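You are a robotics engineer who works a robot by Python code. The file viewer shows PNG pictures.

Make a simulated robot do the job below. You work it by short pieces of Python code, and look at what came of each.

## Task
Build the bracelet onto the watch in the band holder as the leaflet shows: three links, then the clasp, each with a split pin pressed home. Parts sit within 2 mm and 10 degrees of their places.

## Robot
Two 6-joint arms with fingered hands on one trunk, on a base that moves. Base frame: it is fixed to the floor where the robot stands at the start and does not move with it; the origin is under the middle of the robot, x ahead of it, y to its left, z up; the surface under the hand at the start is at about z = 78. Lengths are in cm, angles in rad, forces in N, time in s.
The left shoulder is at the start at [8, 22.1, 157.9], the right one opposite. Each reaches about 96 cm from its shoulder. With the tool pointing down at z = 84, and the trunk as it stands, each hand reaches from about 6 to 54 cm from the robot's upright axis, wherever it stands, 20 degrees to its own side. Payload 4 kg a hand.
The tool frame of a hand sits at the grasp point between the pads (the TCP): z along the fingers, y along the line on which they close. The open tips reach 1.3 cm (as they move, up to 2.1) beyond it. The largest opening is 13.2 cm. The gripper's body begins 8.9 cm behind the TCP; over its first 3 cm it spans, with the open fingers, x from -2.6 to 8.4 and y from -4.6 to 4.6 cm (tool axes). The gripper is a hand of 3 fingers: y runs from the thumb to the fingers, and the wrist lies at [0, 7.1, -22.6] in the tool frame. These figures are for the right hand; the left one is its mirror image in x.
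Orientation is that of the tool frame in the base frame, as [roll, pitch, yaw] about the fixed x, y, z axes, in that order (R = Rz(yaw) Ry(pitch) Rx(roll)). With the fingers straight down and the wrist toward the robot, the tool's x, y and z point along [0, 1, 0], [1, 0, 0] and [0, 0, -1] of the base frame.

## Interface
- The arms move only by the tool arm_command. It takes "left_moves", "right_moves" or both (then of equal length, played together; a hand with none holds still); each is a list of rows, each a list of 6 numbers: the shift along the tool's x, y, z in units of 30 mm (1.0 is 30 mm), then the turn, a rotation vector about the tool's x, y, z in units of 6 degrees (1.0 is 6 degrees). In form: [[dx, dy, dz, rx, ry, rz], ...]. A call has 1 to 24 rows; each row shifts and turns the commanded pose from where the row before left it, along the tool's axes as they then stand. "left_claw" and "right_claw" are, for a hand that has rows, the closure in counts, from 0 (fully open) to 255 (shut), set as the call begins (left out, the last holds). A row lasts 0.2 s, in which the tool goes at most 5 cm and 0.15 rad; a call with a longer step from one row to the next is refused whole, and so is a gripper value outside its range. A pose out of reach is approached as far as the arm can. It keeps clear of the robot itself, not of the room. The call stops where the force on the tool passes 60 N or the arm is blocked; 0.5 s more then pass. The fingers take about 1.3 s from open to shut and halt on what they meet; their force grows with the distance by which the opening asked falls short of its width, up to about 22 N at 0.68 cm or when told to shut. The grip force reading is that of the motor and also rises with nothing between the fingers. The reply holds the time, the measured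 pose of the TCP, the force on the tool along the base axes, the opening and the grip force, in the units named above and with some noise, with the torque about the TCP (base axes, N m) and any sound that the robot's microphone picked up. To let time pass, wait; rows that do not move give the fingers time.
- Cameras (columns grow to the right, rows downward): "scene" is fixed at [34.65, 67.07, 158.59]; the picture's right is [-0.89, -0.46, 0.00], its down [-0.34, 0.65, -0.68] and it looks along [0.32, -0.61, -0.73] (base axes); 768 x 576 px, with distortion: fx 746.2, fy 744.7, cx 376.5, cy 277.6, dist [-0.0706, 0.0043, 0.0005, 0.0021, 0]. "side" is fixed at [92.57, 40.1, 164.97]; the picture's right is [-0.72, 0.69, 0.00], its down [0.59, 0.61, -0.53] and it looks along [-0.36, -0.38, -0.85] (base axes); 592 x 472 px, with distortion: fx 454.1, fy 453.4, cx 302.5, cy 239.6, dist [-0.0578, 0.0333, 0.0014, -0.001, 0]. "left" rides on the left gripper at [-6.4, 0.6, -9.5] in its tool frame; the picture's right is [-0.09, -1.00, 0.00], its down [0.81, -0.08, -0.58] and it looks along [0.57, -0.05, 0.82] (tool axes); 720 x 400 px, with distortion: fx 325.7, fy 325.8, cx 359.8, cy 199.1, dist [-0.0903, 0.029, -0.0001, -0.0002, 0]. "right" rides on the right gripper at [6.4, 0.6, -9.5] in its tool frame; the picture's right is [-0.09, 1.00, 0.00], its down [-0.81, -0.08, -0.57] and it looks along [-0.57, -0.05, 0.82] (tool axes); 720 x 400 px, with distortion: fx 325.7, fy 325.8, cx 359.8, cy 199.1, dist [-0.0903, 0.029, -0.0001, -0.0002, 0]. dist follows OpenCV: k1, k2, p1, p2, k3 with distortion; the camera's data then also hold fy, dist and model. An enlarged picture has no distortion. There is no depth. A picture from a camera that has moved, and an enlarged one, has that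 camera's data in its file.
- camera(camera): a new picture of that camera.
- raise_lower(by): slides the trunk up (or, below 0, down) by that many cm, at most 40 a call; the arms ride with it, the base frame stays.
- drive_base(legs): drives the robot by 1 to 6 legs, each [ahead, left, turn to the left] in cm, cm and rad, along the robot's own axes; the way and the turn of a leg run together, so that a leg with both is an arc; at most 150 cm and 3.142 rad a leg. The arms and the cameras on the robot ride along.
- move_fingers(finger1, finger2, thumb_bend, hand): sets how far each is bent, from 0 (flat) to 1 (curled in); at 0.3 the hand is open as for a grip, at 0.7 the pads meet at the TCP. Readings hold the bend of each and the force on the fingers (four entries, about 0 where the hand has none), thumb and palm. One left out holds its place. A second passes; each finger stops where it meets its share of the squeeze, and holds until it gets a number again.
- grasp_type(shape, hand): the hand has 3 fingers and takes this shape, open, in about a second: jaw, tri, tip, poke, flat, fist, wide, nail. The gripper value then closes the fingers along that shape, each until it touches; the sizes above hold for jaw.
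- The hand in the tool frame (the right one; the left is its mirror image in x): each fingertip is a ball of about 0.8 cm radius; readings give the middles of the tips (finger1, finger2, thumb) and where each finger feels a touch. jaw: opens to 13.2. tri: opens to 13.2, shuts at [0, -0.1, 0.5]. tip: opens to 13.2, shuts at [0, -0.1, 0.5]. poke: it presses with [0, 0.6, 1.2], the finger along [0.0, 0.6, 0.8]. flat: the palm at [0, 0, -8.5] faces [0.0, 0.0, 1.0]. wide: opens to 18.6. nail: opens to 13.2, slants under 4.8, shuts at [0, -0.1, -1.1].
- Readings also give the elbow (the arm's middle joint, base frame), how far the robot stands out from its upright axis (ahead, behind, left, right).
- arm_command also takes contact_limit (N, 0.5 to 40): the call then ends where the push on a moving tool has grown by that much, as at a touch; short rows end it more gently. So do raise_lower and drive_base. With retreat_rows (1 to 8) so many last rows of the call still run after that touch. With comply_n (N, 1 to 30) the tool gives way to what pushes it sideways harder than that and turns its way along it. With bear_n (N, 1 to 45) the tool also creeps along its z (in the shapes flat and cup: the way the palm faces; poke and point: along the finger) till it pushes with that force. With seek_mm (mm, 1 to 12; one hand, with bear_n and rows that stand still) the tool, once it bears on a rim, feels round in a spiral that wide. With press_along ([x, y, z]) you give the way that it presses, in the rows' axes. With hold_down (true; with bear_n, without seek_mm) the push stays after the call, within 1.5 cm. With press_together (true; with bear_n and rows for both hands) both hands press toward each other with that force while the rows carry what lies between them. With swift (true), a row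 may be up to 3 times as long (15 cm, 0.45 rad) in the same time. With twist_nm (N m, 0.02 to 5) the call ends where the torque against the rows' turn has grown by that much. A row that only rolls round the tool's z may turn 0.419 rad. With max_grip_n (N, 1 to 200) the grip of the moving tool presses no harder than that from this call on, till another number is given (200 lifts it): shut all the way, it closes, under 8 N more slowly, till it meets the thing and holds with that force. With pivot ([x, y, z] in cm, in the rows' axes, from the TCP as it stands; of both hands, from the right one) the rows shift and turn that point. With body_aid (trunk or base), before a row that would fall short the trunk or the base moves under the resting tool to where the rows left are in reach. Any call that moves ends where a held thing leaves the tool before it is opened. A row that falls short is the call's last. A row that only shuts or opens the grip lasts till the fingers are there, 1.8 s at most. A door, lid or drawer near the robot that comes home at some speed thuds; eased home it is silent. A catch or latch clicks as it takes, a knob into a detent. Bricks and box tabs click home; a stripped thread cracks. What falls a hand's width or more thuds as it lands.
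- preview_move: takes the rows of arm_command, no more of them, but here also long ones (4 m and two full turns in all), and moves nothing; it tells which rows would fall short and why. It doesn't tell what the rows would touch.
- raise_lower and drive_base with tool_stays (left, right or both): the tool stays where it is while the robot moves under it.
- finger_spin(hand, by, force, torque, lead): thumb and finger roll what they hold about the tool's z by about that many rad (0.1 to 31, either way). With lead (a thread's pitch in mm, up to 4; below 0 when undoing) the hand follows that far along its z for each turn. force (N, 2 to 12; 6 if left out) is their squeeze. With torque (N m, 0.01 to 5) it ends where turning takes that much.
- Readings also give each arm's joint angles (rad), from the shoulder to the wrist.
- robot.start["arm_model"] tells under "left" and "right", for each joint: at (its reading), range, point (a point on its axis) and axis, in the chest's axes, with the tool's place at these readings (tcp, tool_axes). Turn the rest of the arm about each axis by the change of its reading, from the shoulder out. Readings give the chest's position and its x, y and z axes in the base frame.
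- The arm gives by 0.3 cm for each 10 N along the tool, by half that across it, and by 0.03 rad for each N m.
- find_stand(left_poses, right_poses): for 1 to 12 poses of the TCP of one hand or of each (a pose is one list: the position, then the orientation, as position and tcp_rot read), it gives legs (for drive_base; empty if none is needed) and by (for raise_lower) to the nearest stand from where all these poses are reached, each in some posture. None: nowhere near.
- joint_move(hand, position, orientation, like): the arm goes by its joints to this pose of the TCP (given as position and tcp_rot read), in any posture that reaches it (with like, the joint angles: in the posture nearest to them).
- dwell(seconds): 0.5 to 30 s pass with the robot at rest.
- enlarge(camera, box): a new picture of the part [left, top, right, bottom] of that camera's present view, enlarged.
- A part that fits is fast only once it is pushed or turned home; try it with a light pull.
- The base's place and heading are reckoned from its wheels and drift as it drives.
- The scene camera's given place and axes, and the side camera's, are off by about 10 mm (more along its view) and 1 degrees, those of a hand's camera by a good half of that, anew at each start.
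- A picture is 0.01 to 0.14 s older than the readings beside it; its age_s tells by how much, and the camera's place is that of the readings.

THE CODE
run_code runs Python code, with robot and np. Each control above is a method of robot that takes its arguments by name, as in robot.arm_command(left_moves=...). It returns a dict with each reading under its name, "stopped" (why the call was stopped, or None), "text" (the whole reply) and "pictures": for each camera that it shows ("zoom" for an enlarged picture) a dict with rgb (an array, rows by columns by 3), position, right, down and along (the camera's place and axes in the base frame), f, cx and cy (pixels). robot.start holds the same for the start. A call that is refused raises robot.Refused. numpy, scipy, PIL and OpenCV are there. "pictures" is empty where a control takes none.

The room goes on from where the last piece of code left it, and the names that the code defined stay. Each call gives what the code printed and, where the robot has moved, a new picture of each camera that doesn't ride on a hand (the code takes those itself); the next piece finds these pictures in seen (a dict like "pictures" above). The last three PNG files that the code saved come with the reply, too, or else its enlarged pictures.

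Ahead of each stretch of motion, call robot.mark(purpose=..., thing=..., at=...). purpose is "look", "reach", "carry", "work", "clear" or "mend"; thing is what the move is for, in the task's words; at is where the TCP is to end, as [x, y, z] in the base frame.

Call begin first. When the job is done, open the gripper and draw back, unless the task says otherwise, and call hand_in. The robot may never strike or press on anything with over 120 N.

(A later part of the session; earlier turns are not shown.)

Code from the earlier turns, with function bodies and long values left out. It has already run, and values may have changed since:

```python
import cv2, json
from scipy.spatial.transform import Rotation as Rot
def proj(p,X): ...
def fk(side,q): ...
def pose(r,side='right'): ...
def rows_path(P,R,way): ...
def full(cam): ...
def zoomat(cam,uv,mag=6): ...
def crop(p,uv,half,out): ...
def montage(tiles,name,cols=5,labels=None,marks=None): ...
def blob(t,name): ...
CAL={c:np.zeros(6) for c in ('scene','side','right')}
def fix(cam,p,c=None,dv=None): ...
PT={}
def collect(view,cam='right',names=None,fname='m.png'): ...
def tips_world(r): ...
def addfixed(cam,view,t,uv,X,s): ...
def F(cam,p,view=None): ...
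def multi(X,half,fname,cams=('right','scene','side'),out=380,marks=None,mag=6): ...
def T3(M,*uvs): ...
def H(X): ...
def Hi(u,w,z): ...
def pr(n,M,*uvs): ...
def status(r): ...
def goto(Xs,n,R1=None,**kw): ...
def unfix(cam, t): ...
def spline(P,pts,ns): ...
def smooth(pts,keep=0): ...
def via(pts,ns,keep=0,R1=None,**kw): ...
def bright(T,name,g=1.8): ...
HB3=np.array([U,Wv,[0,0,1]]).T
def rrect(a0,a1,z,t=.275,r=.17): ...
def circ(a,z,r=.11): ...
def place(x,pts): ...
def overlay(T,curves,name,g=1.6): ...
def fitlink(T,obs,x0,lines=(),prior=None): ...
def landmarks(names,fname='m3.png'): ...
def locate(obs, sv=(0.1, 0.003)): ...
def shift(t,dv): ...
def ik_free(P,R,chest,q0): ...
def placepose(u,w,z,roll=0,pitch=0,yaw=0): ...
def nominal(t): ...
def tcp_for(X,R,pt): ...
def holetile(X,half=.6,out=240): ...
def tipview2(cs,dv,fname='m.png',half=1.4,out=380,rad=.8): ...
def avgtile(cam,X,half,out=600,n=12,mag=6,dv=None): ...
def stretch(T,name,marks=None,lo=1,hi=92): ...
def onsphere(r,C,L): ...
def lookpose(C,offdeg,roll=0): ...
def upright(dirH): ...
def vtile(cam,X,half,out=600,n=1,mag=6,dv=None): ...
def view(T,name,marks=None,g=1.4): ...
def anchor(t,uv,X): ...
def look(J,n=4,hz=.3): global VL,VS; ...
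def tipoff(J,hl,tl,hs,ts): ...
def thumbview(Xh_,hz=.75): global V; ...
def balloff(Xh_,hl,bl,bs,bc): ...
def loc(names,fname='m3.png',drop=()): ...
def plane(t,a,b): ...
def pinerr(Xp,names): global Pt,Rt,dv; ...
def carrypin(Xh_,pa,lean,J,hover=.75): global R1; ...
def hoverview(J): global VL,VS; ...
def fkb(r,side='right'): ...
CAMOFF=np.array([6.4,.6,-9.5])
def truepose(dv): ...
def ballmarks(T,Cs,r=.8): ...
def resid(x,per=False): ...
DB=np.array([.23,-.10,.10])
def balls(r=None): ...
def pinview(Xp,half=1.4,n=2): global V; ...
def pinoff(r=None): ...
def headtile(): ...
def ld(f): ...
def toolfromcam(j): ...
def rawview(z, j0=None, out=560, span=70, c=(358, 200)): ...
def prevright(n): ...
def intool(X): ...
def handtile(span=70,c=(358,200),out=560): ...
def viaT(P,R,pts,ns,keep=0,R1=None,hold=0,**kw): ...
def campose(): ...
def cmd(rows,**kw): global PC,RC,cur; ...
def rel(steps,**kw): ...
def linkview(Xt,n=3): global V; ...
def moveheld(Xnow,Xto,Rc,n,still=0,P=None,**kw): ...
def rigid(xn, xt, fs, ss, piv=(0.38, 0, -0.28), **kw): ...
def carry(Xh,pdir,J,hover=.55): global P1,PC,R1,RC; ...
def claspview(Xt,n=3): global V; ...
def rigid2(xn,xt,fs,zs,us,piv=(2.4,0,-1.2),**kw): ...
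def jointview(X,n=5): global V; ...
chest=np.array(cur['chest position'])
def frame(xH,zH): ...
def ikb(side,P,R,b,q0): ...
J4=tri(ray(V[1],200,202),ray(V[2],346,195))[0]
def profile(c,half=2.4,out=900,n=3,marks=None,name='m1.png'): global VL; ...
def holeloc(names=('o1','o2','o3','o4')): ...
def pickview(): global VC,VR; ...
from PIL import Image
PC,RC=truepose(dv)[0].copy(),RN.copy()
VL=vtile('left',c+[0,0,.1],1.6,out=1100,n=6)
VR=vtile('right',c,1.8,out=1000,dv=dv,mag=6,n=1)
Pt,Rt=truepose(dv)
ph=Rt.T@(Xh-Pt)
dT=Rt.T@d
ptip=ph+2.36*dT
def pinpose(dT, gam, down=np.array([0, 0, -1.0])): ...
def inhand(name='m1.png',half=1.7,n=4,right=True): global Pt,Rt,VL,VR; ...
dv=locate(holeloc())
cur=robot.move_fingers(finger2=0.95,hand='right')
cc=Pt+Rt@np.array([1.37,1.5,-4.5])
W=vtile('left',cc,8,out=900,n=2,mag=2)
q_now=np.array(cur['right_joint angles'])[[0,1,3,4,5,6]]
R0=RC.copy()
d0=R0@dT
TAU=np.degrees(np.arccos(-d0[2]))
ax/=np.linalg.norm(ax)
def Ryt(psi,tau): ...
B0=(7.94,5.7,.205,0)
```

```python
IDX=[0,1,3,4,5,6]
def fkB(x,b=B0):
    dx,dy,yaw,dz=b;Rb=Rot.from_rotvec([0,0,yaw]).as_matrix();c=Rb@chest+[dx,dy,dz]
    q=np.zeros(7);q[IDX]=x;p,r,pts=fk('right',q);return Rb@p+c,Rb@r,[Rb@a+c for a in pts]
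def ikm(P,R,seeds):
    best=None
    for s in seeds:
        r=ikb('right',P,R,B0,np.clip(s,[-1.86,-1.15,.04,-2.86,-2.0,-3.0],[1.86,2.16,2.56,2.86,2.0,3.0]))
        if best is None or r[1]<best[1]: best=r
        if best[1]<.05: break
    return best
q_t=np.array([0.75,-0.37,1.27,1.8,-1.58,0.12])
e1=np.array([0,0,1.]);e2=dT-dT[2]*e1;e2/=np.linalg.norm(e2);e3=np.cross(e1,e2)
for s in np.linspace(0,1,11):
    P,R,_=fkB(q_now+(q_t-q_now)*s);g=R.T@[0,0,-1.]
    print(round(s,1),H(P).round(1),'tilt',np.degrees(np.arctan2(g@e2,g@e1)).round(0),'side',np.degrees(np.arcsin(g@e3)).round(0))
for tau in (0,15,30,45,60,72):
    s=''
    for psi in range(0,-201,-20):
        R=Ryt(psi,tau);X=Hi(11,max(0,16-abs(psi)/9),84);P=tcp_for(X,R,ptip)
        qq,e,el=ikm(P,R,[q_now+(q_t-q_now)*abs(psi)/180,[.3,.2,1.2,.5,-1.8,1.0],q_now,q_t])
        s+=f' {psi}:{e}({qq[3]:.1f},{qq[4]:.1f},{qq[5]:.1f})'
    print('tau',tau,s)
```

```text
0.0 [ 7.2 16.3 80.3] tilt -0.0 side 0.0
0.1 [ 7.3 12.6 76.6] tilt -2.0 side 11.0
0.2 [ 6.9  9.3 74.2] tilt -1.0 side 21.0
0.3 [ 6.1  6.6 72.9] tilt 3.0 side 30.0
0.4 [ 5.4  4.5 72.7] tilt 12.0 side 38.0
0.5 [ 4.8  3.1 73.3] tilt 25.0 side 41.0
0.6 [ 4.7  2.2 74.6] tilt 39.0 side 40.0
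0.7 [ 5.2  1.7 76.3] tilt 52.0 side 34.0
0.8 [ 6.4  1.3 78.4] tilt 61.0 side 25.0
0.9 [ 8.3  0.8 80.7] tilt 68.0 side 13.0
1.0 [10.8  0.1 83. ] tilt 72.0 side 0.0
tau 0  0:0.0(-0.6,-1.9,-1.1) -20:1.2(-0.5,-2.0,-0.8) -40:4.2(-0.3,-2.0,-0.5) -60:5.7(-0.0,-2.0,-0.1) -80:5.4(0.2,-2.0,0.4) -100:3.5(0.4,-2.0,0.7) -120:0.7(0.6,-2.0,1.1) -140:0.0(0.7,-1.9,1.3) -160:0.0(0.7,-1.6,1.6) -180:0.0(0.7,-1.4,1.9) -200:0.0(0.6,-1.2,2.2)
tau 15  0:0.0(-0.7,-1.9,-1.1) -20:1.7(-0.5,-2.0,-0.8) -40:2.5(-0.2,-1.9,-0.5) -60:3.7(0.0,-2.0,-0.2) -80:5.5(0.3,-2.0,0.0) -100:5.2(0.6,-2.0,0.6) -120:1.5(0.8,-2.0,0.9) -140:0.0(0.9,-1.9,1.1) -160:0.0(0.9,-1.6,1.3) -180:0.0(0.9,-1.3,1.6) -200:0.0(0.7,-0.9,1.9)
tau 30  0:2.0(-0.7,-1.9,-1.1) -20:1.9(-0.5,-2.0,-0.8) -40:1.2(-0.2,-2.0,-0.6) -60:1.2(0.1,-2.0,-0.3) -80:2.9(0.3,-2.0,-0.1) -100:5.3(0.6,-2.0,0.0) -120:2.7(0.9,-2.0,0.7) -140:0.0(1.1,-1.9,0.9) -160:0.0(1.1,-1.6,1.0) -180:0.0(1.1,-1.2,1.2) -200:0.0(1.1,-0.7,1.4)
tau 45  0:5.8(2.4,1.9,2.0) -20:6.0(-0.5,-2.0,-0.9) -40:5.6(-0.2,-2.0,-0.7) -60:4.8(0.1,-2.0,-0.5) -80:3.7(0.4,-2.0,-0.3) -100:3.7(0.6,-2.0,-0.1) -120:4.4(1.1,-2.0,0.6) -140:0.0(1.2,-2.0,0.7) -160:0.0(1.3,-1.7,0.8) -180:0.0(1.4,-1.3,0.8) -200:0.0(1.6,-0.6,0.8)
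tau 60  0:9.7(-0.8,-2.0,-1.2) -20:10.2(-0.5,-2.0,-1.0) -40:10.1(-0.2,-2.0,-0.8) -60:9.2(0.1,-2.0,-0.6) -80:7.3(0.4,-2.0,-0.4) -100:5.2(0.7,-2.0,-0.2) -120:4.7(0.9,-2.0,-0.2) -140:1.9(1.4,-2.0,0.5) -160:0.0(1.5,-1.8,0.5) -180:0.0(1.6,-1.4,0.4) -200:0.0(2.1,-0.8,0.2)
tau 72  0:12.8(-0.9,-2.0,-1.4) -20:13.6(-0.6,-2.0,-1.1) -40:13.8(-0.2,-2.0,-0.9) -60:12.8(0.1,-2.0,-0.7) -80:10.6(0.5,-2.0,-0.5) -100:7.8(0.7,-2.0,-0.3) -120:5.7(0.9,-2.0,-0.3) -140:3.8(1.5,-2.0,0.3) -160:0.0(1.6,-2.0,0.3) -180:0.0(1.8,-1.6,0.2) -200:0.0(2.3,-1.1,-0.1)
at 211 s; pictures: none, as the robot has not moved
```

```python
def handpts():
    S=[]
    def chain(x,pts,rs,name):
        for i in range(len(pts)-1):
            for s in np.linspace(0,1,5):
                p=np.array(pts[i])*(1-s)+np.array(pts[i+1])*s
                S.append((np.array([x,p[0],p[1]])+DB,rs[i]*(1-s)+rs[i+1]*s,name+str(i)))
    F_=[(0.27,-1.2),(2.4,-1.7),(4.5,-4.4),(2.5,-9.3)]
    chain(1.17,F_,[.8,.8,.9,1.],'f1_');chain(-1.2,F_,[.8,.8,.9,1.],'f2_')
    chain(0,[(-.47,-1.4),(-2.3,-2.9),(-5.1,-4.5),(-2.9,-9.4)],[.8,.8,.9,1.],'th_')
    for x0,nm in ((1.17,'n1'),(-1.2,'n2')):
        for x in np.linspace(-.36,.36,5):
            for y in np.linspace(-.17,.5,4):
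                S.append((np.array([x0+x,y,-.35])+DB,.1,nm))
    for x in (-1.8,1.8,7.4):
        for y in (-3.6,3.6):
            for z_ in (-9.9,-13): S.append((np.array([x,y,z_])+DB,1.,'palm'))
    S.append((np.array([0,7.1,-22.6]),6.5,'wrist'))
    return S
HS=handpts();HP=np.array([s[0] for s in HS]);HR=np.array([s[1] for s in HS]);HN=[s[2] for s in HS]
BOX={'table':([-60,-10.4,60],[40,50,78.1]),'lips':([-2,-2.1,78],[21,2.1,80.45]),'wall':([6,-.3,78],[15.3,.25,81.96]),'watch':([1.3,-.8,78],[6.5,.8,83.4]),'tray':([1.3,7.5,78],[25,18.1,79.55])}
def clear(P,R,top=3):
    W_=np.array([H(P+R@p) for p in HP]);out=[]
    for k,(lo,hi) in BOX.items():
        lo=np.array(lo);hi=np.array(hi);dd=np.maximum(lo-W_,W_-hi)
        ds=np.linalg.norm(np.maximum(dd,0),axis=1)+np.minimum(dd.max(1),0)-HR
        for nm in set(HN):
            out.append((round(float(min(ds[i] for i in range(len(HN)) if HN[i]==nm)),2),k,nm))
    return sorted(out)[:top]
def Rg(gam,lean,side=0):
    R=pinpose(dT,gam);hz=R[:,2].copy();hz[2]=0;hz/=np.linalg.norm(hz)
    a=np.cross([0,0,1.],hz)   # lean: head toward the heading, wrist up
    return Rot.from_rotvec(hz*np.radians(side)).as_matrix()@Rot.from_rotvec(a*np.radians(lean)).as_matrix()@R
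for gam in (50,57,65,72,80):
    for lean in (0,8,15,30):
        R=Rg(gam,lean);print(gam,lean,clear(tcp_for(J4,R,ptip),R,4))
def Rys(psi,tau,sg):
    R=Ryt(psi,tau);g=R.T@[0,0,-1.];a=np.cross(e3,g)
    return R@Rot.from_rotvec(a*np.radians(sg)).as_matrix()
R=Rys(-60,0,10);print('side check',np.degrees(np.arcsin((R.T@[0,0,-1.])@e3)))
for sg in (0,8,15,22):
    s=''
    for psi in range(0,-161,-20):
        R=Rys(psi,0,sg);X=Hi(8+abs(psi)/50,17-abs(psi)/16,81.5);P=tcp_for(X,R,ptip)
        qq,e,el=ikm(P,R,[q_now+(q_t-q_now)*abs(psi)/180,[.3,.2,1.2,.5,-1.8,1.0],q_now,q_t])
        s+=f' {psi}:{e}({qq[3]:.1f},{qq[4]:.2f},{qq[5]:.1f})'
    print('side',sg,s)
```

```text
50 0 [(-0.47, 'lips', 'f2_1'), (-0.47, 'lips', 'f2_2'), (-0.15, 'wall', 'f1_1'), (-0.05, 'wall', 'f2_0')]
50 8 [(0.0, 'wall', 'f2_0'), (0.0, 'wall', 'f2_1'), (0.18, 'lips', 'f2_1'), (0.19, 'lips', 'f2_2')]
50 15 [(0.02, 'wall', 'f2_0'), (0.02, 'wall', 'f2_1'), (0.29, 'wall', 'n2'), (0.56, 'wall', 'f1_1')]
50 30 [(0.1, 'wall', 'f2_0'), (0.1, 'wall', 'f2_1'), (0.29, 'wall', 'n2'), (0.93, 'wall', 'f1_0')]
57 0 [(-0.26, 'lips', 'f2_1'), (0.0, 'wall', 'f1_1'), (0.04, 'lips', 'f2_2'), (0.07, 'lips', 'f2_0')]
57 8 [(0.21, 'wall', 'f2_0'), (0.23, 'wall', 'f2_1'), (0.24, 'lips', 'f2_1'), (0.26, 'wall', 'n2')]
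57 15 [(0.22, 'wall', 'f2_0'), (0.25, 'wall', 'f2_1'), (0.27, 'wall', 'n2'), (0.53, 'wall', 'f1_0')]
57 30 [(0.27, 'wall', 'n2'), (0.3, 'wall', 'f2_0'), (0.31, 'wall', 'f2_1'), (0.83, 'wall', 'f1_0')]
65 0 [(-0.1, 'lips', 'f2_1'), (0.07, 'lips', 'f2_0'), (0.18, 'wall', 'f1_0'), (0.18, 'wall', 'f1_1')]
65 8 [(0.23, 'wall', 'n2'), (0.29, 'lips', 'f2_1'), (0.31, 'wall', 'f2_0'), (0.35, 'lips', 'f2_0')]
65 15 [(0.23, 'wall', 'n2'), (0.33, 'wall', 'f2_0'), (0.49, 'wall', 'f2_1'), (0.53, 'wall', 'f1_0')]
65 30 [(0.25, 'wall', 'n2'), (0.39, 'wall', 'f2_0'), (0.53, 'wall', 'f2_1'), (0.79, 'wall', 'f1_0')]
72 0 [(-0.07, 'lips', 'f2_1'), (0.07, 'lips', 'f2_0'), (0.18, 'wall', 'n2'), (0.25, 'wall', 'f1_0')]
72 8 [(0.19, 'wall', 'n2'), (0.33, 'lips', 'f2_1'), (0.33, 'wall', 'f2_0'), (0.35, 'lips', 'f2_0')]
72 15 [(0.19, 'wall', 'n2'), (0.35, 'wall', 'f2_0'), (0.53, 'wall', 'f1_0'), (0.53, 'wall', 'f1_1')]
72 30 [(0.21, 'wall', 'n2'), (0.39, 'wall', 'f2_0'), (0.7, 'wall', 'f2_1'), (0.79, 'wall', 'f1_0')]
80 0 [(0.03, 'lips', 'f2_1'), (0.07, 'lips', 'f2_0'), (0.11, 'wall', 'n2'), (0.3, 'wall', 'f2_0')]
80 8 [(0.12, 'wall', 'n2'), (0.31, 'wall', 'f2_0'), (0.35, 'lips', 'f2_0'), (0.35, 'lips', 'f2_1')]
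80 15 [(0.13, 'wall', 'n2'), (0.33, 'wall', 'f2_0'), (0.6, 'wall', 'f1_0'), (0.6, 'wall', 'f1_1')]
80 30 [(0.16, 'wall', 'n2'), (0.36, 'wall', 'f2_0'), (0.79, 'wall', 'f1_0'), (0.79, 'wall', 'f1_1')]
side check 10.000000000000002
side 0  0:0.0(-0.6,-1.81,-1.0) -20:0.0(-0.4,-1.96,-0.7) -40:1.3(-0.2,-2.01,-0.4) -60:2.5(-0.0,-2.01,-0.0) -80:2.5(0.2,-2.01,0.3) -100:1.1(0.4,-2.01,0.7) -120:0.0(0.6,-1.94,1.0) -140:0.0(0.7,-1.78,1.2) -160:0.0(0.7,-1.59,1.5)
side 8  0:0.0(-0.5,-1.80,-1.1) -20:0.0(-0.3,-1.93,-0.8) -40:0.6(-0.2,-2.01,-0.5) -60:1.6(0.0,-2.01,-0.1) -80:1.2(0.2,-2.01,0.3) -100:0.0(0.4,-1.98,0.6) -120:0.0(0.5,-1.85,0.9) -140:0.0(0.6,-1.68,1.2) -160:0.0(0.6,-1.49,1.5)
side 15  0:0.0(-0.4,-1.78,-1.2) -20:0.0(-0.2,-1.91,-0.9) -40:0.0(-0.1,-2.00,-0.5) -60:0.5(0.1,-2.01,-0.2) -80:0.0(0.3,-2.00,0.2) -100:0.0(0.4,-1.90,0.6) -120:0.0(0.5,-1.76,0.9) -140:0.0(0.5,-1.58,1.2) -160:0.0(0.5,-1.40,1.5)
side 22  0:0.0(-0.3,-1.76,-1.2) -20:0.0(-0.2,-1.89,-0.9) -40:0.0(-0.0,-1.96,-0.6) -60:0.0(0.2,-1.97,-0.2) -80:0.0(0.3,-1.92,0.1) -100:0.0(0.4,-1.80,0.5) -120:0.0(0.5,-1.64,0.8) -140:0.0(0.5,-1.46,1.2) -160:0.0(0.4,-1.29,1.6)
at 211 s; pictures: none, as the robot has not moved
```

```python
from scipy.interpolate import PchipInterpolator as PI
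R65=Rg(65,0)
best=min(np.arange(-200,-160,.1),key=lambda p:np.linalg.norm(Rot.from_matrix(Ryt(p,TAU)@R65.T).as_rotvec()));print('psi end',best,np.linalg.norm(Rot.from_matrix(Ryt(best,TAU)@R65.T).as_rotvec()))
T0=H(PC+RC@ptip);print(T0)
WP=np.array([[0,0,0,*T0],[-20,0,7,7.6,17.7,80.7],[-45,0,15,9.2,17.2,81.0],[-70,0,16,10.3,16.0,81.1],[-100,2,9,10.8,13.2,81.4],[-130,10,0,11,9,82.3],[-160,26,0,11,4.2,83.5],[-177,38,0,11,1,83.4],[best,TAU-30,0,10.99,-.03,82.75]])
def wp(psi):
    v=PI(-WP[:,0],WP[:,1:])(-psi);R=Rys(psi,v[0],v[1]);return tcp_for(Hi(*v[2:]),R,ptip),R
ps1=-np.cumsum([1.5,4,6.5]+[7.5]*13+[7,6,4.5,3]);ps1*=130/-ps1[-1]
st=np.array([1.5,3.5,5.5,6.5,6.5,6.5,6,5.5,4.5,3.5,2.5,1.5,.7]);ps2=-130+np.cumsum(st)/st.sum()*(best+130)
way1=[wp(p) for p in ps1];way2=[wp(p) for p in ps2]
q=q_now.copy()
for p,(P,R) in zip(np.r_[ps1,ps2],way1+way2):
    qq,e,el=ikm(P,R,[q]);q=np.array(qq);print(round(p),H(P).round(1),qq,e,clear(P,R,1),'wrist',H(P+R@[0,7.1,-22.6]).round(0))
r1=rows_path(PC,RC,way1);r2=rows_path(*way1[-1],way2)
print([round(np.linalg.norm(r[3:])*np.radians(6),3) for r in r1+r2])
print(robot.preview_move(right_moves=r1)['text'])
allw=way1[2::2]+way2[::2];print(robot.preview_move(right_moves=rows_path(PC,RC,allw+[(tcp_for(J4,Rg(65,8),ptip),Rg(65,8))]))['text'])
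```

```text
psi end -183.40000000000094 0.00011450004043406697
[ 6.454 17.927 79.77 ]
-2 [ 7.2 17.  80. ] [-0.09, 0.5, 0.81, -0.54, -1.75, -0.91] 0.0 [(0.57, 'tray', 'n2')] wrist [  1.  19. 103.]
-6 [ 7.3 17.  80.2] [-0.07, 0.51, 0.81, -0.5, -1.78, -0.88] 0.0 [(0.77, 'tray', 'n2')] wrist [  1.  20. 103.]
-12 [ 7.6 16.8 80.5] [-0.04, 0.51, 0.81, -0.43, -1.82, -0.82] 0.0 [(1.05, 'tray', 'n2')] wrist [  3.  21. 103.]
-20 [ 7.9 16.7 80.8] [-0.0, 0.51, 0.83, -0.34, -1.86, -0.75] 0.0 [(1.25, 'tray', 'n2')] wrist [  5.  21. 104.]
-27 [ 8.3 16.5 80.9] [0.04, 0.5, 0.86, -0.25, -1.89, -0.67] 0.0 [(1.31, 'tray', 'n2')] wrist [  7.  21. 104.]
-34 [ 8.6 16.4 81. ] [0.08, 0.47, 0.9, -0.16, -1.92, -0.59] 0.0 [(1.34, 'tray', 'n2')] wrist [  9.  21. 104.]
-42 [ 9.  16.2 81. ] [0.11, 0.44, 0.95, -0.08, -1.94, -0.49] 0.0 [(1.35, 'tray', 'n2')] wrist [ 11.  21. 104.]
-50 [ 9.2 16.  81.1] [0.13, 0.42, 1.0, -0.0, -1.95, -0.38] 0.0 [(1.38, 'tray', 'n2')] wrist [ 12.  20. 104.]
-57 [ 9.5 15.7 81.1] [0.14, 0.39, 1.04, 0.06, -1.96, -0.26] 0.0 [(1.4, 'tray', 'n2')] wrist [ 13.  19. 104.]
-64 [ 9.7 15.3 81.1] [0.15, 0.35, 1.09, 0.13, -1.96, -0.13] 0.0 [(1.42, 'tray', 'n2')] wrist [ 14.  19. 104.]
-72 [ 9.8 15.  81.2] [0.16, 0.32, 1.14, 0.2, -1.96, 0.01] 0.0 [(1.46, 'tray', 'n2')] wrist [ 14.  18. 104.]
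-80 [ 9.8 14.5 81.2] [0.16, 0.3, 1.18, 0.25, -1.96, 0.15] 0.0 [(1.54, 'tray', 'n2')] wrist [ 14.  17. 104.]
-87 [ 9.8 13.9 81.3] [0.17, 0.28, 1.2, 0.31, -1.97, 0.29] 0.0 [(1.65, 'tray', 'n2')] wrist [ 14.  17. 104.]
-94 [ 9.8 13.2 81.4] [0.17, 0.27, 1.21, 0.37, -1.97, 0.44] 0.0 [(1.8, 'tray', 'n2')] wrist [ 15.  16. 104.]
-102 [ 9.9 12.5 81.6] [0.18, 0.26, 1.23, 0.44, -1.96, 0.58] 0.0 [(1.96, 'tray', 'n2')] wrist [ 15.  16. 104.]
-110 [ 9.9 11.7 81.8] [0.19, 0.25, 1.25, 0.51, -1.96, 0.71] 0.0 [(2.21, 'tray', 'n2')] wrist [ 16.  15. 104.]
-116 [ 9.9 10.8 82. ] [0.22, 0.23, 1.27, 0.59, -1.95, 0.83] 0.0 [(2.48, 'tray', 'n2')] wrist [ 17.  15. 104.]
-122 [ 9.9 10.  82.3] [0.24, 0.21, 1.3, 0.66, -1.94, 0.91] 0.0 [(2.71, 'tray', 'n2')] wrist [ 18.  14. 104.]
-127 [ 9.9  9.4 82.5] [0.26, 0.18, 1.33, 0.72, -1.92, 0.97] 0.0 [(2.88, 'tray', 'n2')] wrist [ 19.  13. 104.]
-130 [ 9.9  9.  82.6] [0.28, 0.16, 1.36, 0.75, -1.9, 1.01] 0.0 [(2.98, 'tray', 'n2')] wrist [ 20.  12. 104.]
-131 [10.   8.8 82.7] [0.28, 0.14, 1.38, 0.76, -1.89, 1.02] 0.0 [(3.03, 'tray', 'n2')] wrist [ 20.  12. 104.]
-135 [10.   8.4 82.8] [0.3, 0.11, 1.42, 0.8, -1.86, 1.05] 0.0 [(3.18, 'tray', 'n2')] wrist [ 21.  11. 104.]
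-140 [10.   7.6 83.2] [0.33, 0.05, 1.48, 0.85, -1.81, 1.1] 0.0 [(3.56, 'tray', 'n2')] wrist [ 22.   8. 104.]
-147 [10.   6.7 83.6] [0.37, -0.02, 1.55, 0.92, -1.74, 1.13] 0.0 [(4.11, 'tray', 'n2')] wrist [ 23.   6. 104.]
-153 [10.1  5.8 83.9] [0.41, -0.1, 1.62, 0.99, -1.66, 1.14] 0.0 [(3.93, 'lips', 'n2')] wrist [ 24.   3. 103.]
-160 [10.2  4.7 84.1] [0.44, -0.18, 1.68, 1.05, -1.57, 1.13] 0.0 [(3.46, 'wall', 'f2_0')] wrist [ 24.  -1. 102.]
-165 [10.3  3.7 84.1] [0.47, -0.26, 1.72, 1.12, -1.48, 1.09] 0.0 [(2.39, 'wall', 'f2_0')] wrist [ 25.  -4. 101.]
-171 [10.4  2.7 84.2] [0.5, -0.33, 1.75, 1.19, -1.39, 1.03] 0.0 [(1.59, 'wall', 'f2_0')] wrist [ 25.  -7. 100.]
-175 [10.4  1.9 84.2] [0.52, -0.39, 1.76, 1.25, -1.31, 0.97] 0.0 [(1.3, 'wall', 'f2_0')] wrist [ 24. -10.  99.]
-179 [10.5  1.3 84.1] [0.53, -0.43, 1.76, 1.31, -1.25, 0.92] 0.0 [(1.14, 'wall', 'f2_0')] wrist [ 24. -12.  98.]
-181 [10.5  0.9 83.8] [0.53, -0.46, 1.75, 1.35, -1.2, 0.88] 0.0 [(0.99, 'wall', 'f2_0')] wrist [ 23. -13.  98.]
-183 [10.5  0.7 83.6] [0.52, -0.47, 1.75, 1.38, -1.17, 0.85] 0.0 [(0.96, 'wall', 'f2_0')] wrist [ 23. -14.  97.]
-183 [10.5  0.5 83.6] [0.52, -0.48, 1.75, 1.4, -1.15, 0.83] 0.0 [(0.93, 'wall', 'n2')] wrist [ 23. -14.  97.]
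[np.float64(0.028), np.float64(0.074), np.float64(0.12), np.float64(0.138), np.float64(0.14), np.float64(0.14), np.float64(0.136), np.float64(0.131), np.float64(0.131), np.float64(0.131), np.float64(0.131), np.float64(0.131), np.float64(0.134), np.float64(0.135), np.float64(0.135), np.float64(0.139), np.float64(0.133), np.float64(0.114), np.float64(0.084), np.float64(0.056), np.float64(0.027), np.float64(0.065), np.float64(0.105), np.float64(0.127), np.float64(0.13), np.float64(0.131), np.float64(0.124), np.float64(0.117), np.float64(0.095), np.float64(0.072), np.float64(0.051), np.float64(0.03), np.float64(0.014)]
every row is in reach
right fingertips at the last pose, as now bent (base frame): [[61.3, -7.3, 83.9], [59.3, -8.6, 83.6], [59.8, -7.3, 83.9]]
right hand would fall short: row 15, 16, 17 (row 15: the arm would meet the robot's body; short by 1.0 cm and 0.122 rad; the last pose is in reach with the trunk moved by 5.0 cm; with body_aid the robot looks for a place from which the rows are in reach)
right fingertips at the last pose, as now bent (base frame): [[51.0, -9.1, 84.1], [49.7, -7.9, 82.5], [50.3, -7.9, 83.8]]
at 211 s; pictures: scene, side
```

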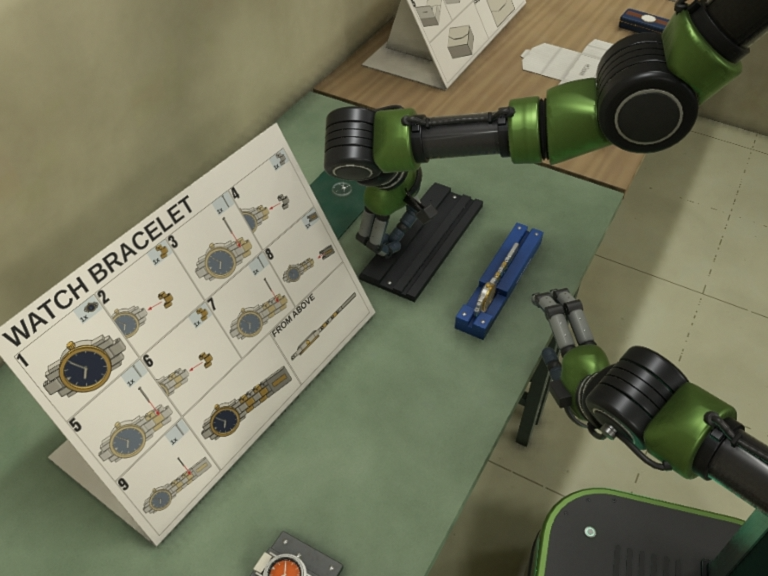

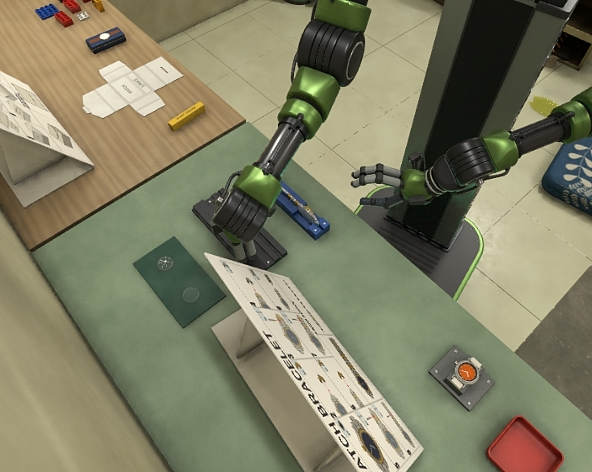

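```python
for gam in (54,57,60,63):
    for lean in (30,20,8):
        R=Rg(gam,lean);P=tcp_for(J4+[0,0,.5],R,ptip)
        t=robot.preview_move(right_moves=rows_path(PC,RC,way1[2::2]+way2[:6:2]+[(P,R)]))['text'].split('\n')[0]
        print(gam,lean,ikm(P,R,[q_t]),t[:170])
for dz in (0,5,8):
    R=Rg(65,20);print(dz,ikb('right',tcp_for(J4,R,ptip),R,(7.94,5.7,.205,dz),q_t))
```

```text
54 30 ([0.61, -0.4, 1.69, 1.33, -1.42, 0.8], 0.0, [10.0, -10.0, 110.0]) every row is in reach
54 20 ([0.7, -0.39, 1.57, 1.46, -1.52, 0.58], 0.0, [11.0, -9.0, 110.0]) every row is in reach
54 8 ([0.79, -0.34, 1.39, 1.59, -1.67, 0.35], 0.0, [13.0, -9.0, 109.0]) every row is in reach
57 30 ([0.59, -0.42, 1.7, 1.34, -1.35, 0.81], 0.0, [9.0, -10.0, 110.0]) right hand would fall short: row 13 (row 13: the arm would meet the robot's body; short by 0.5 cm and 0.052 rad; the last pose is in reach with the trunk moved by 5.0 cm;
57 20 ([0.68, -0.41, 1.59, 1.49, -1.45, 0.58], 0.0, [10.0, -9.0, 110.0]) right hand would fall short: row 13 (row 13: the arm would meet the robot's body; short by 0.4 cm and 0.052 rad; the last pose is in reach with the trunk moved by 5.0 cm;
57 8 ([0.77, -0.37, 1.4, 1.62, -1.61, 0.34], 0.0, [12.0, -9.0, 109.0]) every row is in reach
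60 30 ([0.57, -0.44, 1.71, 1.36, -1.28, 0.81], 0.0, [8.0, -10.0, 110.0]) right hand would fall short: row 13 (row 13: the arm would meet the robot's body; short by 0.9 cm and 0.087 rad; the last pose is in reach with the trunk moved by 5.0 cm;
60 20 ([0.66, -0.44, 1.6, 1.52, -1.39, 0.58], 0.0, [9.0, -9.0, 110.0]) right hand would fall short: row 13 (row 13: the arm would meet the robot's body; short by 0.9 cm and 0.122 rad; the last pose is in reach with the trunk moved by 5.0 cm;
60 8 ([0.75, -0.39, 1.42, 1.66, -1.55, 0.32], 0.0, [11.0, -9.0, 110.0]) every row is in reach
63 30 ([0.54, -0.46, 1.73, 1.38, -1.21, 0.82], 0.0, [7.0, -10.0, 111.0]) right hand would fall short: row 13 (row 13: the arm would meet the robot's body; short by 1.2 cm and 0.14 rad; the last pose is in reach with the trunk moved by 10.0 cm;
63 20 ([0.64, -0.46, 1.61, 1.55, -1.31, 0.57], 0.0, [8.0, -9.0, 111.0]) right hand would fall short: row 13 (row 13: the arm would meet the robot's body; short by 1.3 cm and 0.175 rad; the last pose is in reach with the trunk moved by 5.0 cm;
63 8 ([0.73, -0.42, 1.44, 1.7, -1.48, 0.31], 0.0, [10.0, -9.0, 110.0]) right hand would fall short: row 13 (row 13: the arm would meet the robot's body; short by 1.1 cm and 0.157 rad; the last pose is in reach with the trunk moved by 5.0 cm;
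0 ([0.61, -0.47, 1.6, 1.58, -1.26, 0.55], 0.0, [8.0, -9.0, 111.0])
5 ([0.61, -0.39, 1.38, 1.62, -1.27, 0.4], 0.0, [10.0, -10.0, 115.0])
8 ([0.61, -0.33, 1.22, 1.65, -1.27, 0.3], 0.0, [12.0, -11.0, 117.0])
at 211 s; pictures: scene, side
```

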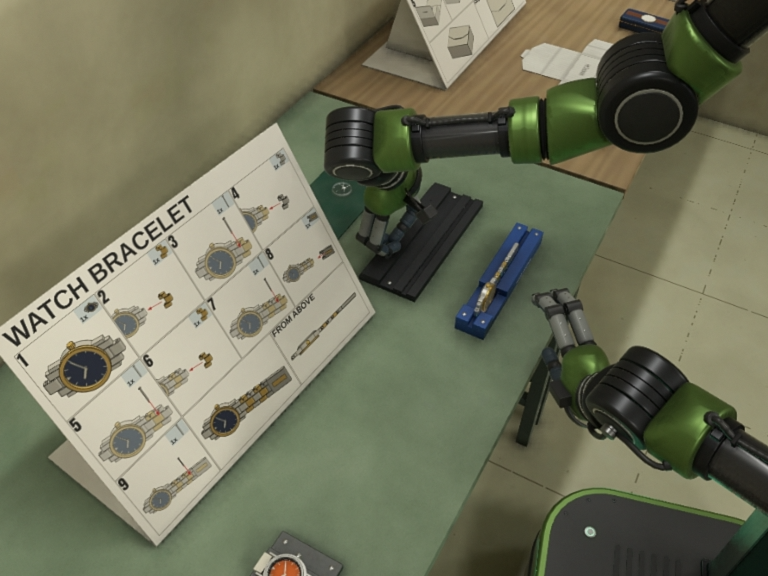

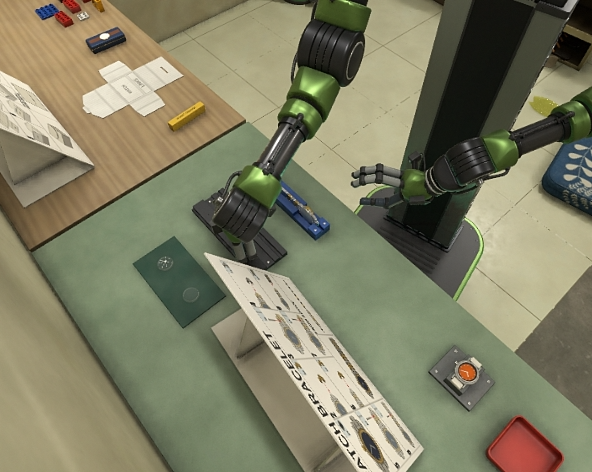

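```python
robot.mark(purpose='mend',thing='fallen split pin, carried to the clasp',at=[float(v) for v in way1[-1][0]])
cmd(r1)
print(cur['right_joint angles'],'rot err',Rot.from_matrix(RC.T@pose(cur)[1]).as_rotvec())
dv=np.zeros(6);dv[:3]=HB3@np.array([.1,.2,.1])
inhand()
Image.fromarray(np.asarray(full('right')['rgb']).astype(np.uint8)).save('m2.png')
```

```text
t 216.3 H [ 9.711  8.564 82.64 ] rot err [ 0.206 -0.062 -2.164] F [0.9, -0.3, -0.7] w 0.0 grip 0.0 stopped None
  tips [[1.14, 0.34, -1.24], [-1.24, 0.25, -1.2], [0.06, -0.5, -1.38]] bend [0.77, 0.77, 0.61] ff [0.0, 0.0, 0.1, 0.1, 0.0, 0.0] chest z 145.71
  commanded [ 9.947  9.034 82.599] cam-derived [ 9.604  8.554 82.551]
[0.278, 0.131, 0.0, 1.405, 0.752, -1.911, 1.016] rot err [ 0.002 -0.     0.   ]
at 216 s; pictures: scene, side, m1.png, m2.png
```

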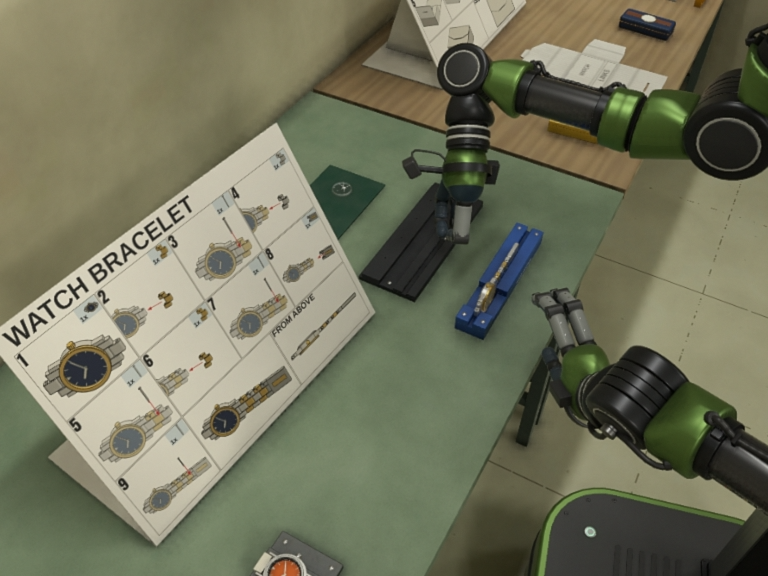

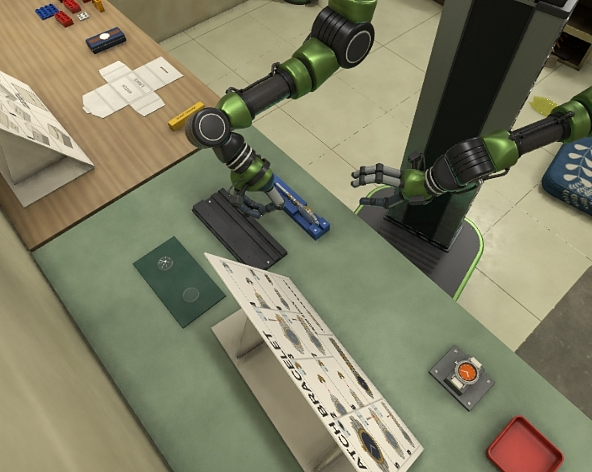

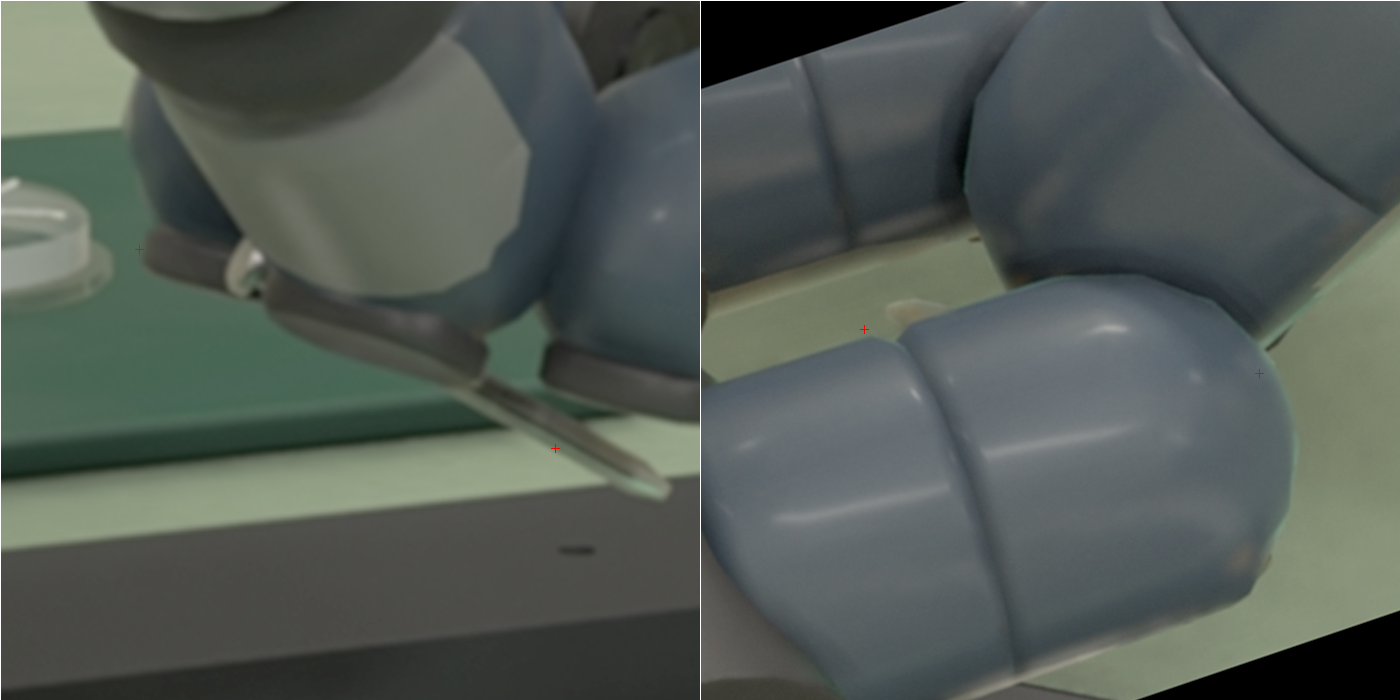

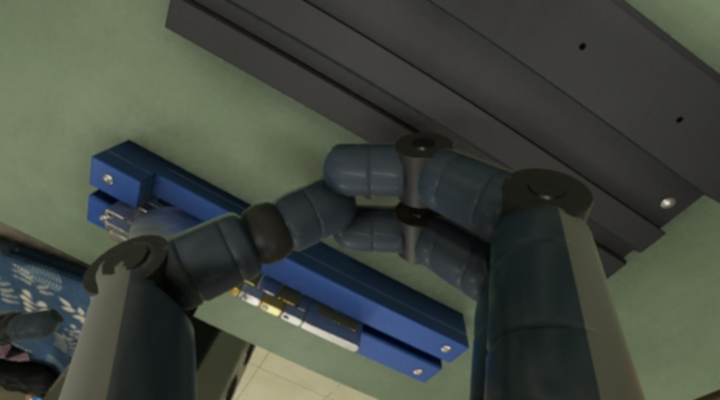

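```python
print({k:H(v).round(2).tolist() for k,v in PT.items()})
LM=landmarks(['hna','hnb','hfa','hfb','tn','tf'],'m2.png')
ob=holeloc()
dv=locate(ob+[(LM[k][0],LM[k][1],PT[k]) for k in LM if LM[k][1] is not None])
Pt,Rt=truepose(dv);print(H(Pt))
c=Pt+Rt@((ph+ptip)/2)
VL=vtile('left',c,1.9,out=800,n=5);VR=vtile('right',c,1.9,out=800,dv=dv,mag=4)
view([VL,VR],'m1.png',[Pt+Rt@ph,Pt+Rt@ptip],1.4)
for k in ('o2','o3','o4'):print(k,proj(VL,PT[k]))
```

```text
{'L1top': [2.62, 10.98, 81.14], 'hfa': [19.99, 1.4, 80.45], 'hfb': [19.99, -1.4, 80.45], 'hna': [0.0, 1.4, 80.5], 'hnb': [-0.0, -1.4, 80.51], 'p1': [4.95, 16.39, 81.14], 'p2': [9.95, 16.39, 81.14], 'p3': [14.94, 16.39, 81.13], 'p4': [19.94, 16.39, 81.12], 'tf': [23.46, 13.88, 78.79], 'tn': [1.52, 13.88, 78.82], 'o1': [5.02, 16.49, 79.53], 'o3': [14.99, 16.48, 79.53], 'o2': [10.01, 16.48, 79.53], 'o4': [19.98, 16.48, 79.53]}
[('hna', array([16.231, 52.805])), ('hnb', array([76.017, 84.732])), ('hfa', array([120.639, 128.583])), ('hfb', array([ 91.042, 126.035])), ('tf', array([31.132, 44.159]))]
o3 [10.7 33.4] 797
o4 [15.2 37.3] 924
dv (u,w,z) [ 0.419 -0.831  0.486] rot [ 0.058  0.016 -0.008] res [  7.1   7.3   1.3  -4.5  24.5  11.7 -22.1   0.9 -19.  -14.   -1.8   3.9   9.9  -4. ]
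[ 9.822  8.315 82.731]
o2 [-179.588  700.092]
o3 [571.271 606.028]
o4 [1250.161  520.852]
at 216 s; pictures: m2.png, m3.png, m1.png
```

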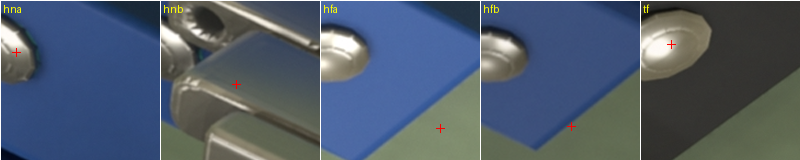

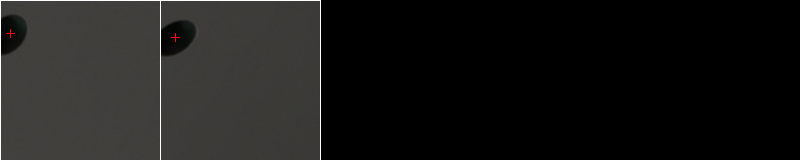

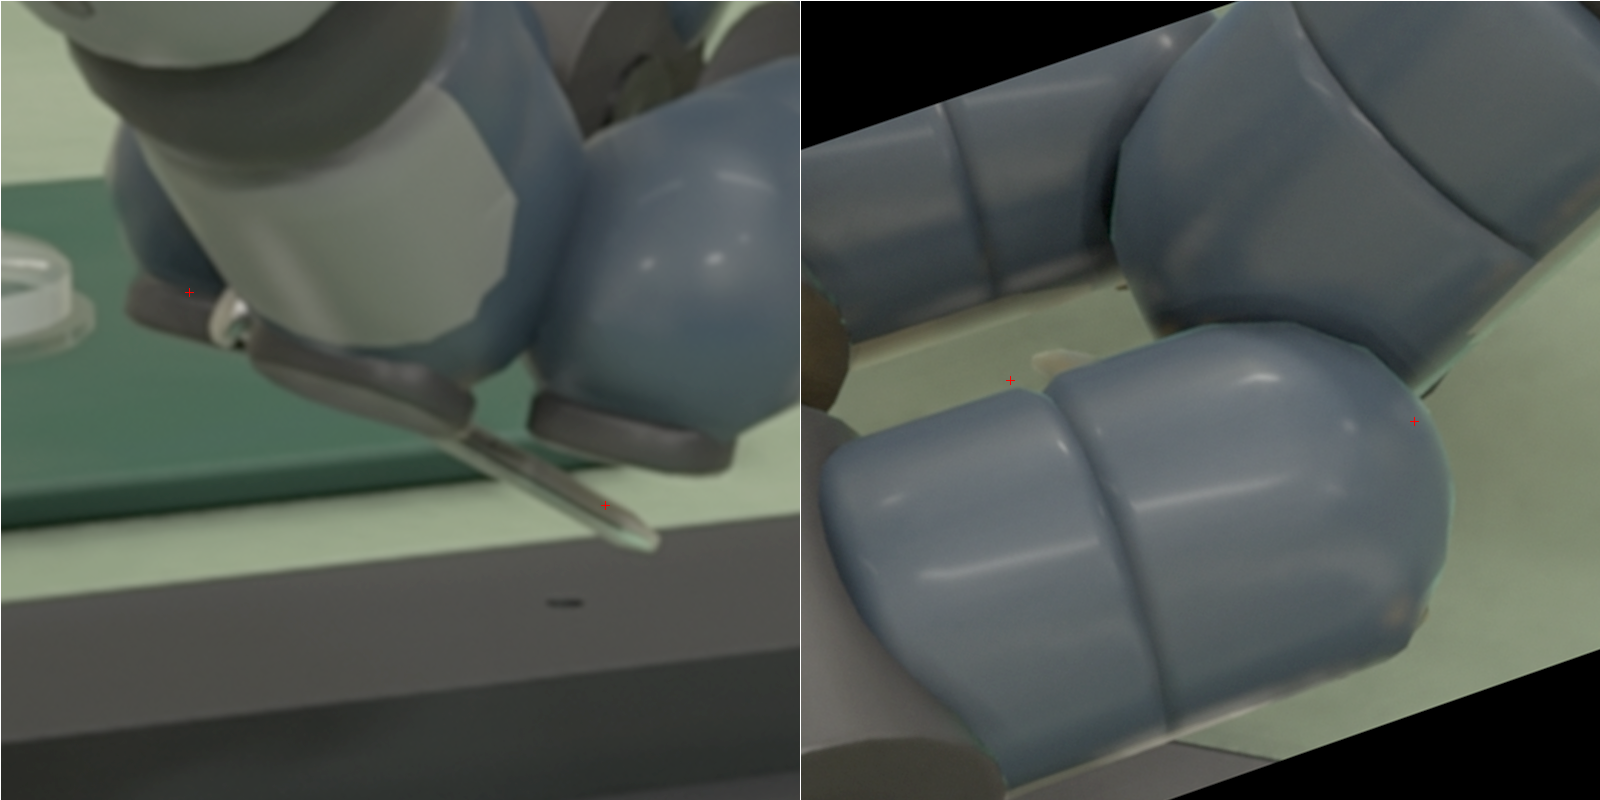

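```python
print(CAMOFF,CAL)
def lm2(names,dv0,fname='m3.png',half=.6):
    fp=shift(fix('right',full('right')),dv0);T=[];Mk=[];Lb=[]
    for k in names:
        uv=proj(fp,PT[k])
        if not(10<uv[0]<710 and 10<uv[1]<390): continue
        z=zoomat('right',uv);zf=shift(fix('right',z),dv0);dist=(PT[k]-zf['position'])@zf['along']
        t=crop(z,proj(zf,PT[k]),half*z['f']/dist,160)
        if k[0]=='o':
            g=cv2.GaussianBlur(np.asarray(t['rgb']).astype(float).mean(2),(0,0),1.5)
            med=np.median(g);m=g<(med+g.min())/2;n,lab=cv2.connectedComponents(m.astype(np.uint8));i=np.unravel_index(g.argmin(),g.shape);ys,xs=np.nonzero(lab==lab[i]);c_=np.array([xs.mean(),ys.mean()])
        else: c_=blob(t,k)
        T.append(t);Mk.append(c_);Lb.append(k)
    montage(T,fname,5,Lb,Mk);return dict(zip(Lb,zip(T,Mk)))
def loc2(LM,use,sv=(1,.004)): return locate([(LM[k][0],LM[k][1],PT[k]) for k in use if k in LM and LM[k][1] is not None],sv)
dv=locate(ob,(1,.002))
LM=lm2(['hna','hnb','hfa','hfb','tf','tn','o3','o4'],dv)
dv=loc2(LM,['hna','hfa','hfb','tf','o3','o4'])
Pt,Rt=truepose(dv);print(H(Pt))
```

```text
[ 6.4  0.6 -9.5] {'scene': array([0.773, 0.727, 0.169, 0.005, 0.006, 0.008]), 'side': array([-0.482, -0.015, -1.022, -0.005, -0.001,  0.004]), 'right': array([ 0.339,  0.195, -0.045, -0.004,  0.001,  0.011]), 'left': array([-0.317,  0.085,  1.057,  0.013,  0.004, -0.005])}
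dv (u,w,z) [ 0.621  0.017 -0.031] rot [ 0. -0.  0.] res [-0.   0.1  0.  -0.1]
dv (u,w,z) [ 0.682  0.069 -0.035] rot [-0.001  0.003 -0.002] res [-0.  -0.   0.1  0.2  0.1 -0.1 -0.7  0.1  0.  -0.1  0.4 -0.1]
[10.25   8.609 82.52 ]
at 216 s; pictures: m3.png
```

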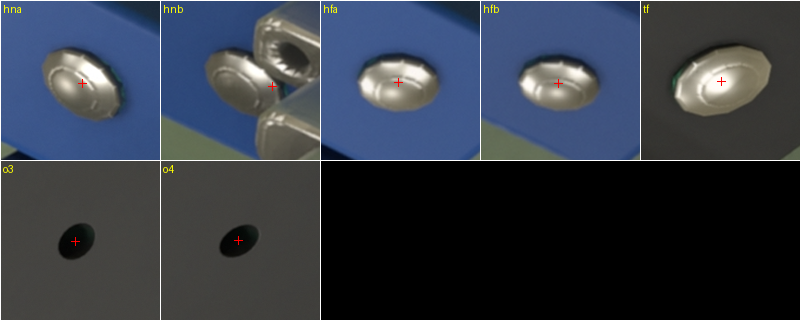

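```python
c=Pt+Rt@((ph+ptip)/2)
VL=vtile('left',c,1.7,out=800,n=5);VR=vtile('right',c,1.7,out=800,dv=dv,mag=4)
view([VL,VR],'m1.png',[Pt+Rt@ph,Pt+Rt@ptip],1.4)
for k in ('o3',):print(k,proj(VL,PT[k]))
VS=vtile('side',c,2,out=600,n=4);VC=vtile('scene',c,2,out=600,n=4);view([VS,VC],'m2.png',[Pt+Rt@ph,Pt+Rt@ptip],1.5)
```

```text
o3 [537.499 607.388]
at 216 s; pictures: m1.png, m2.png
```

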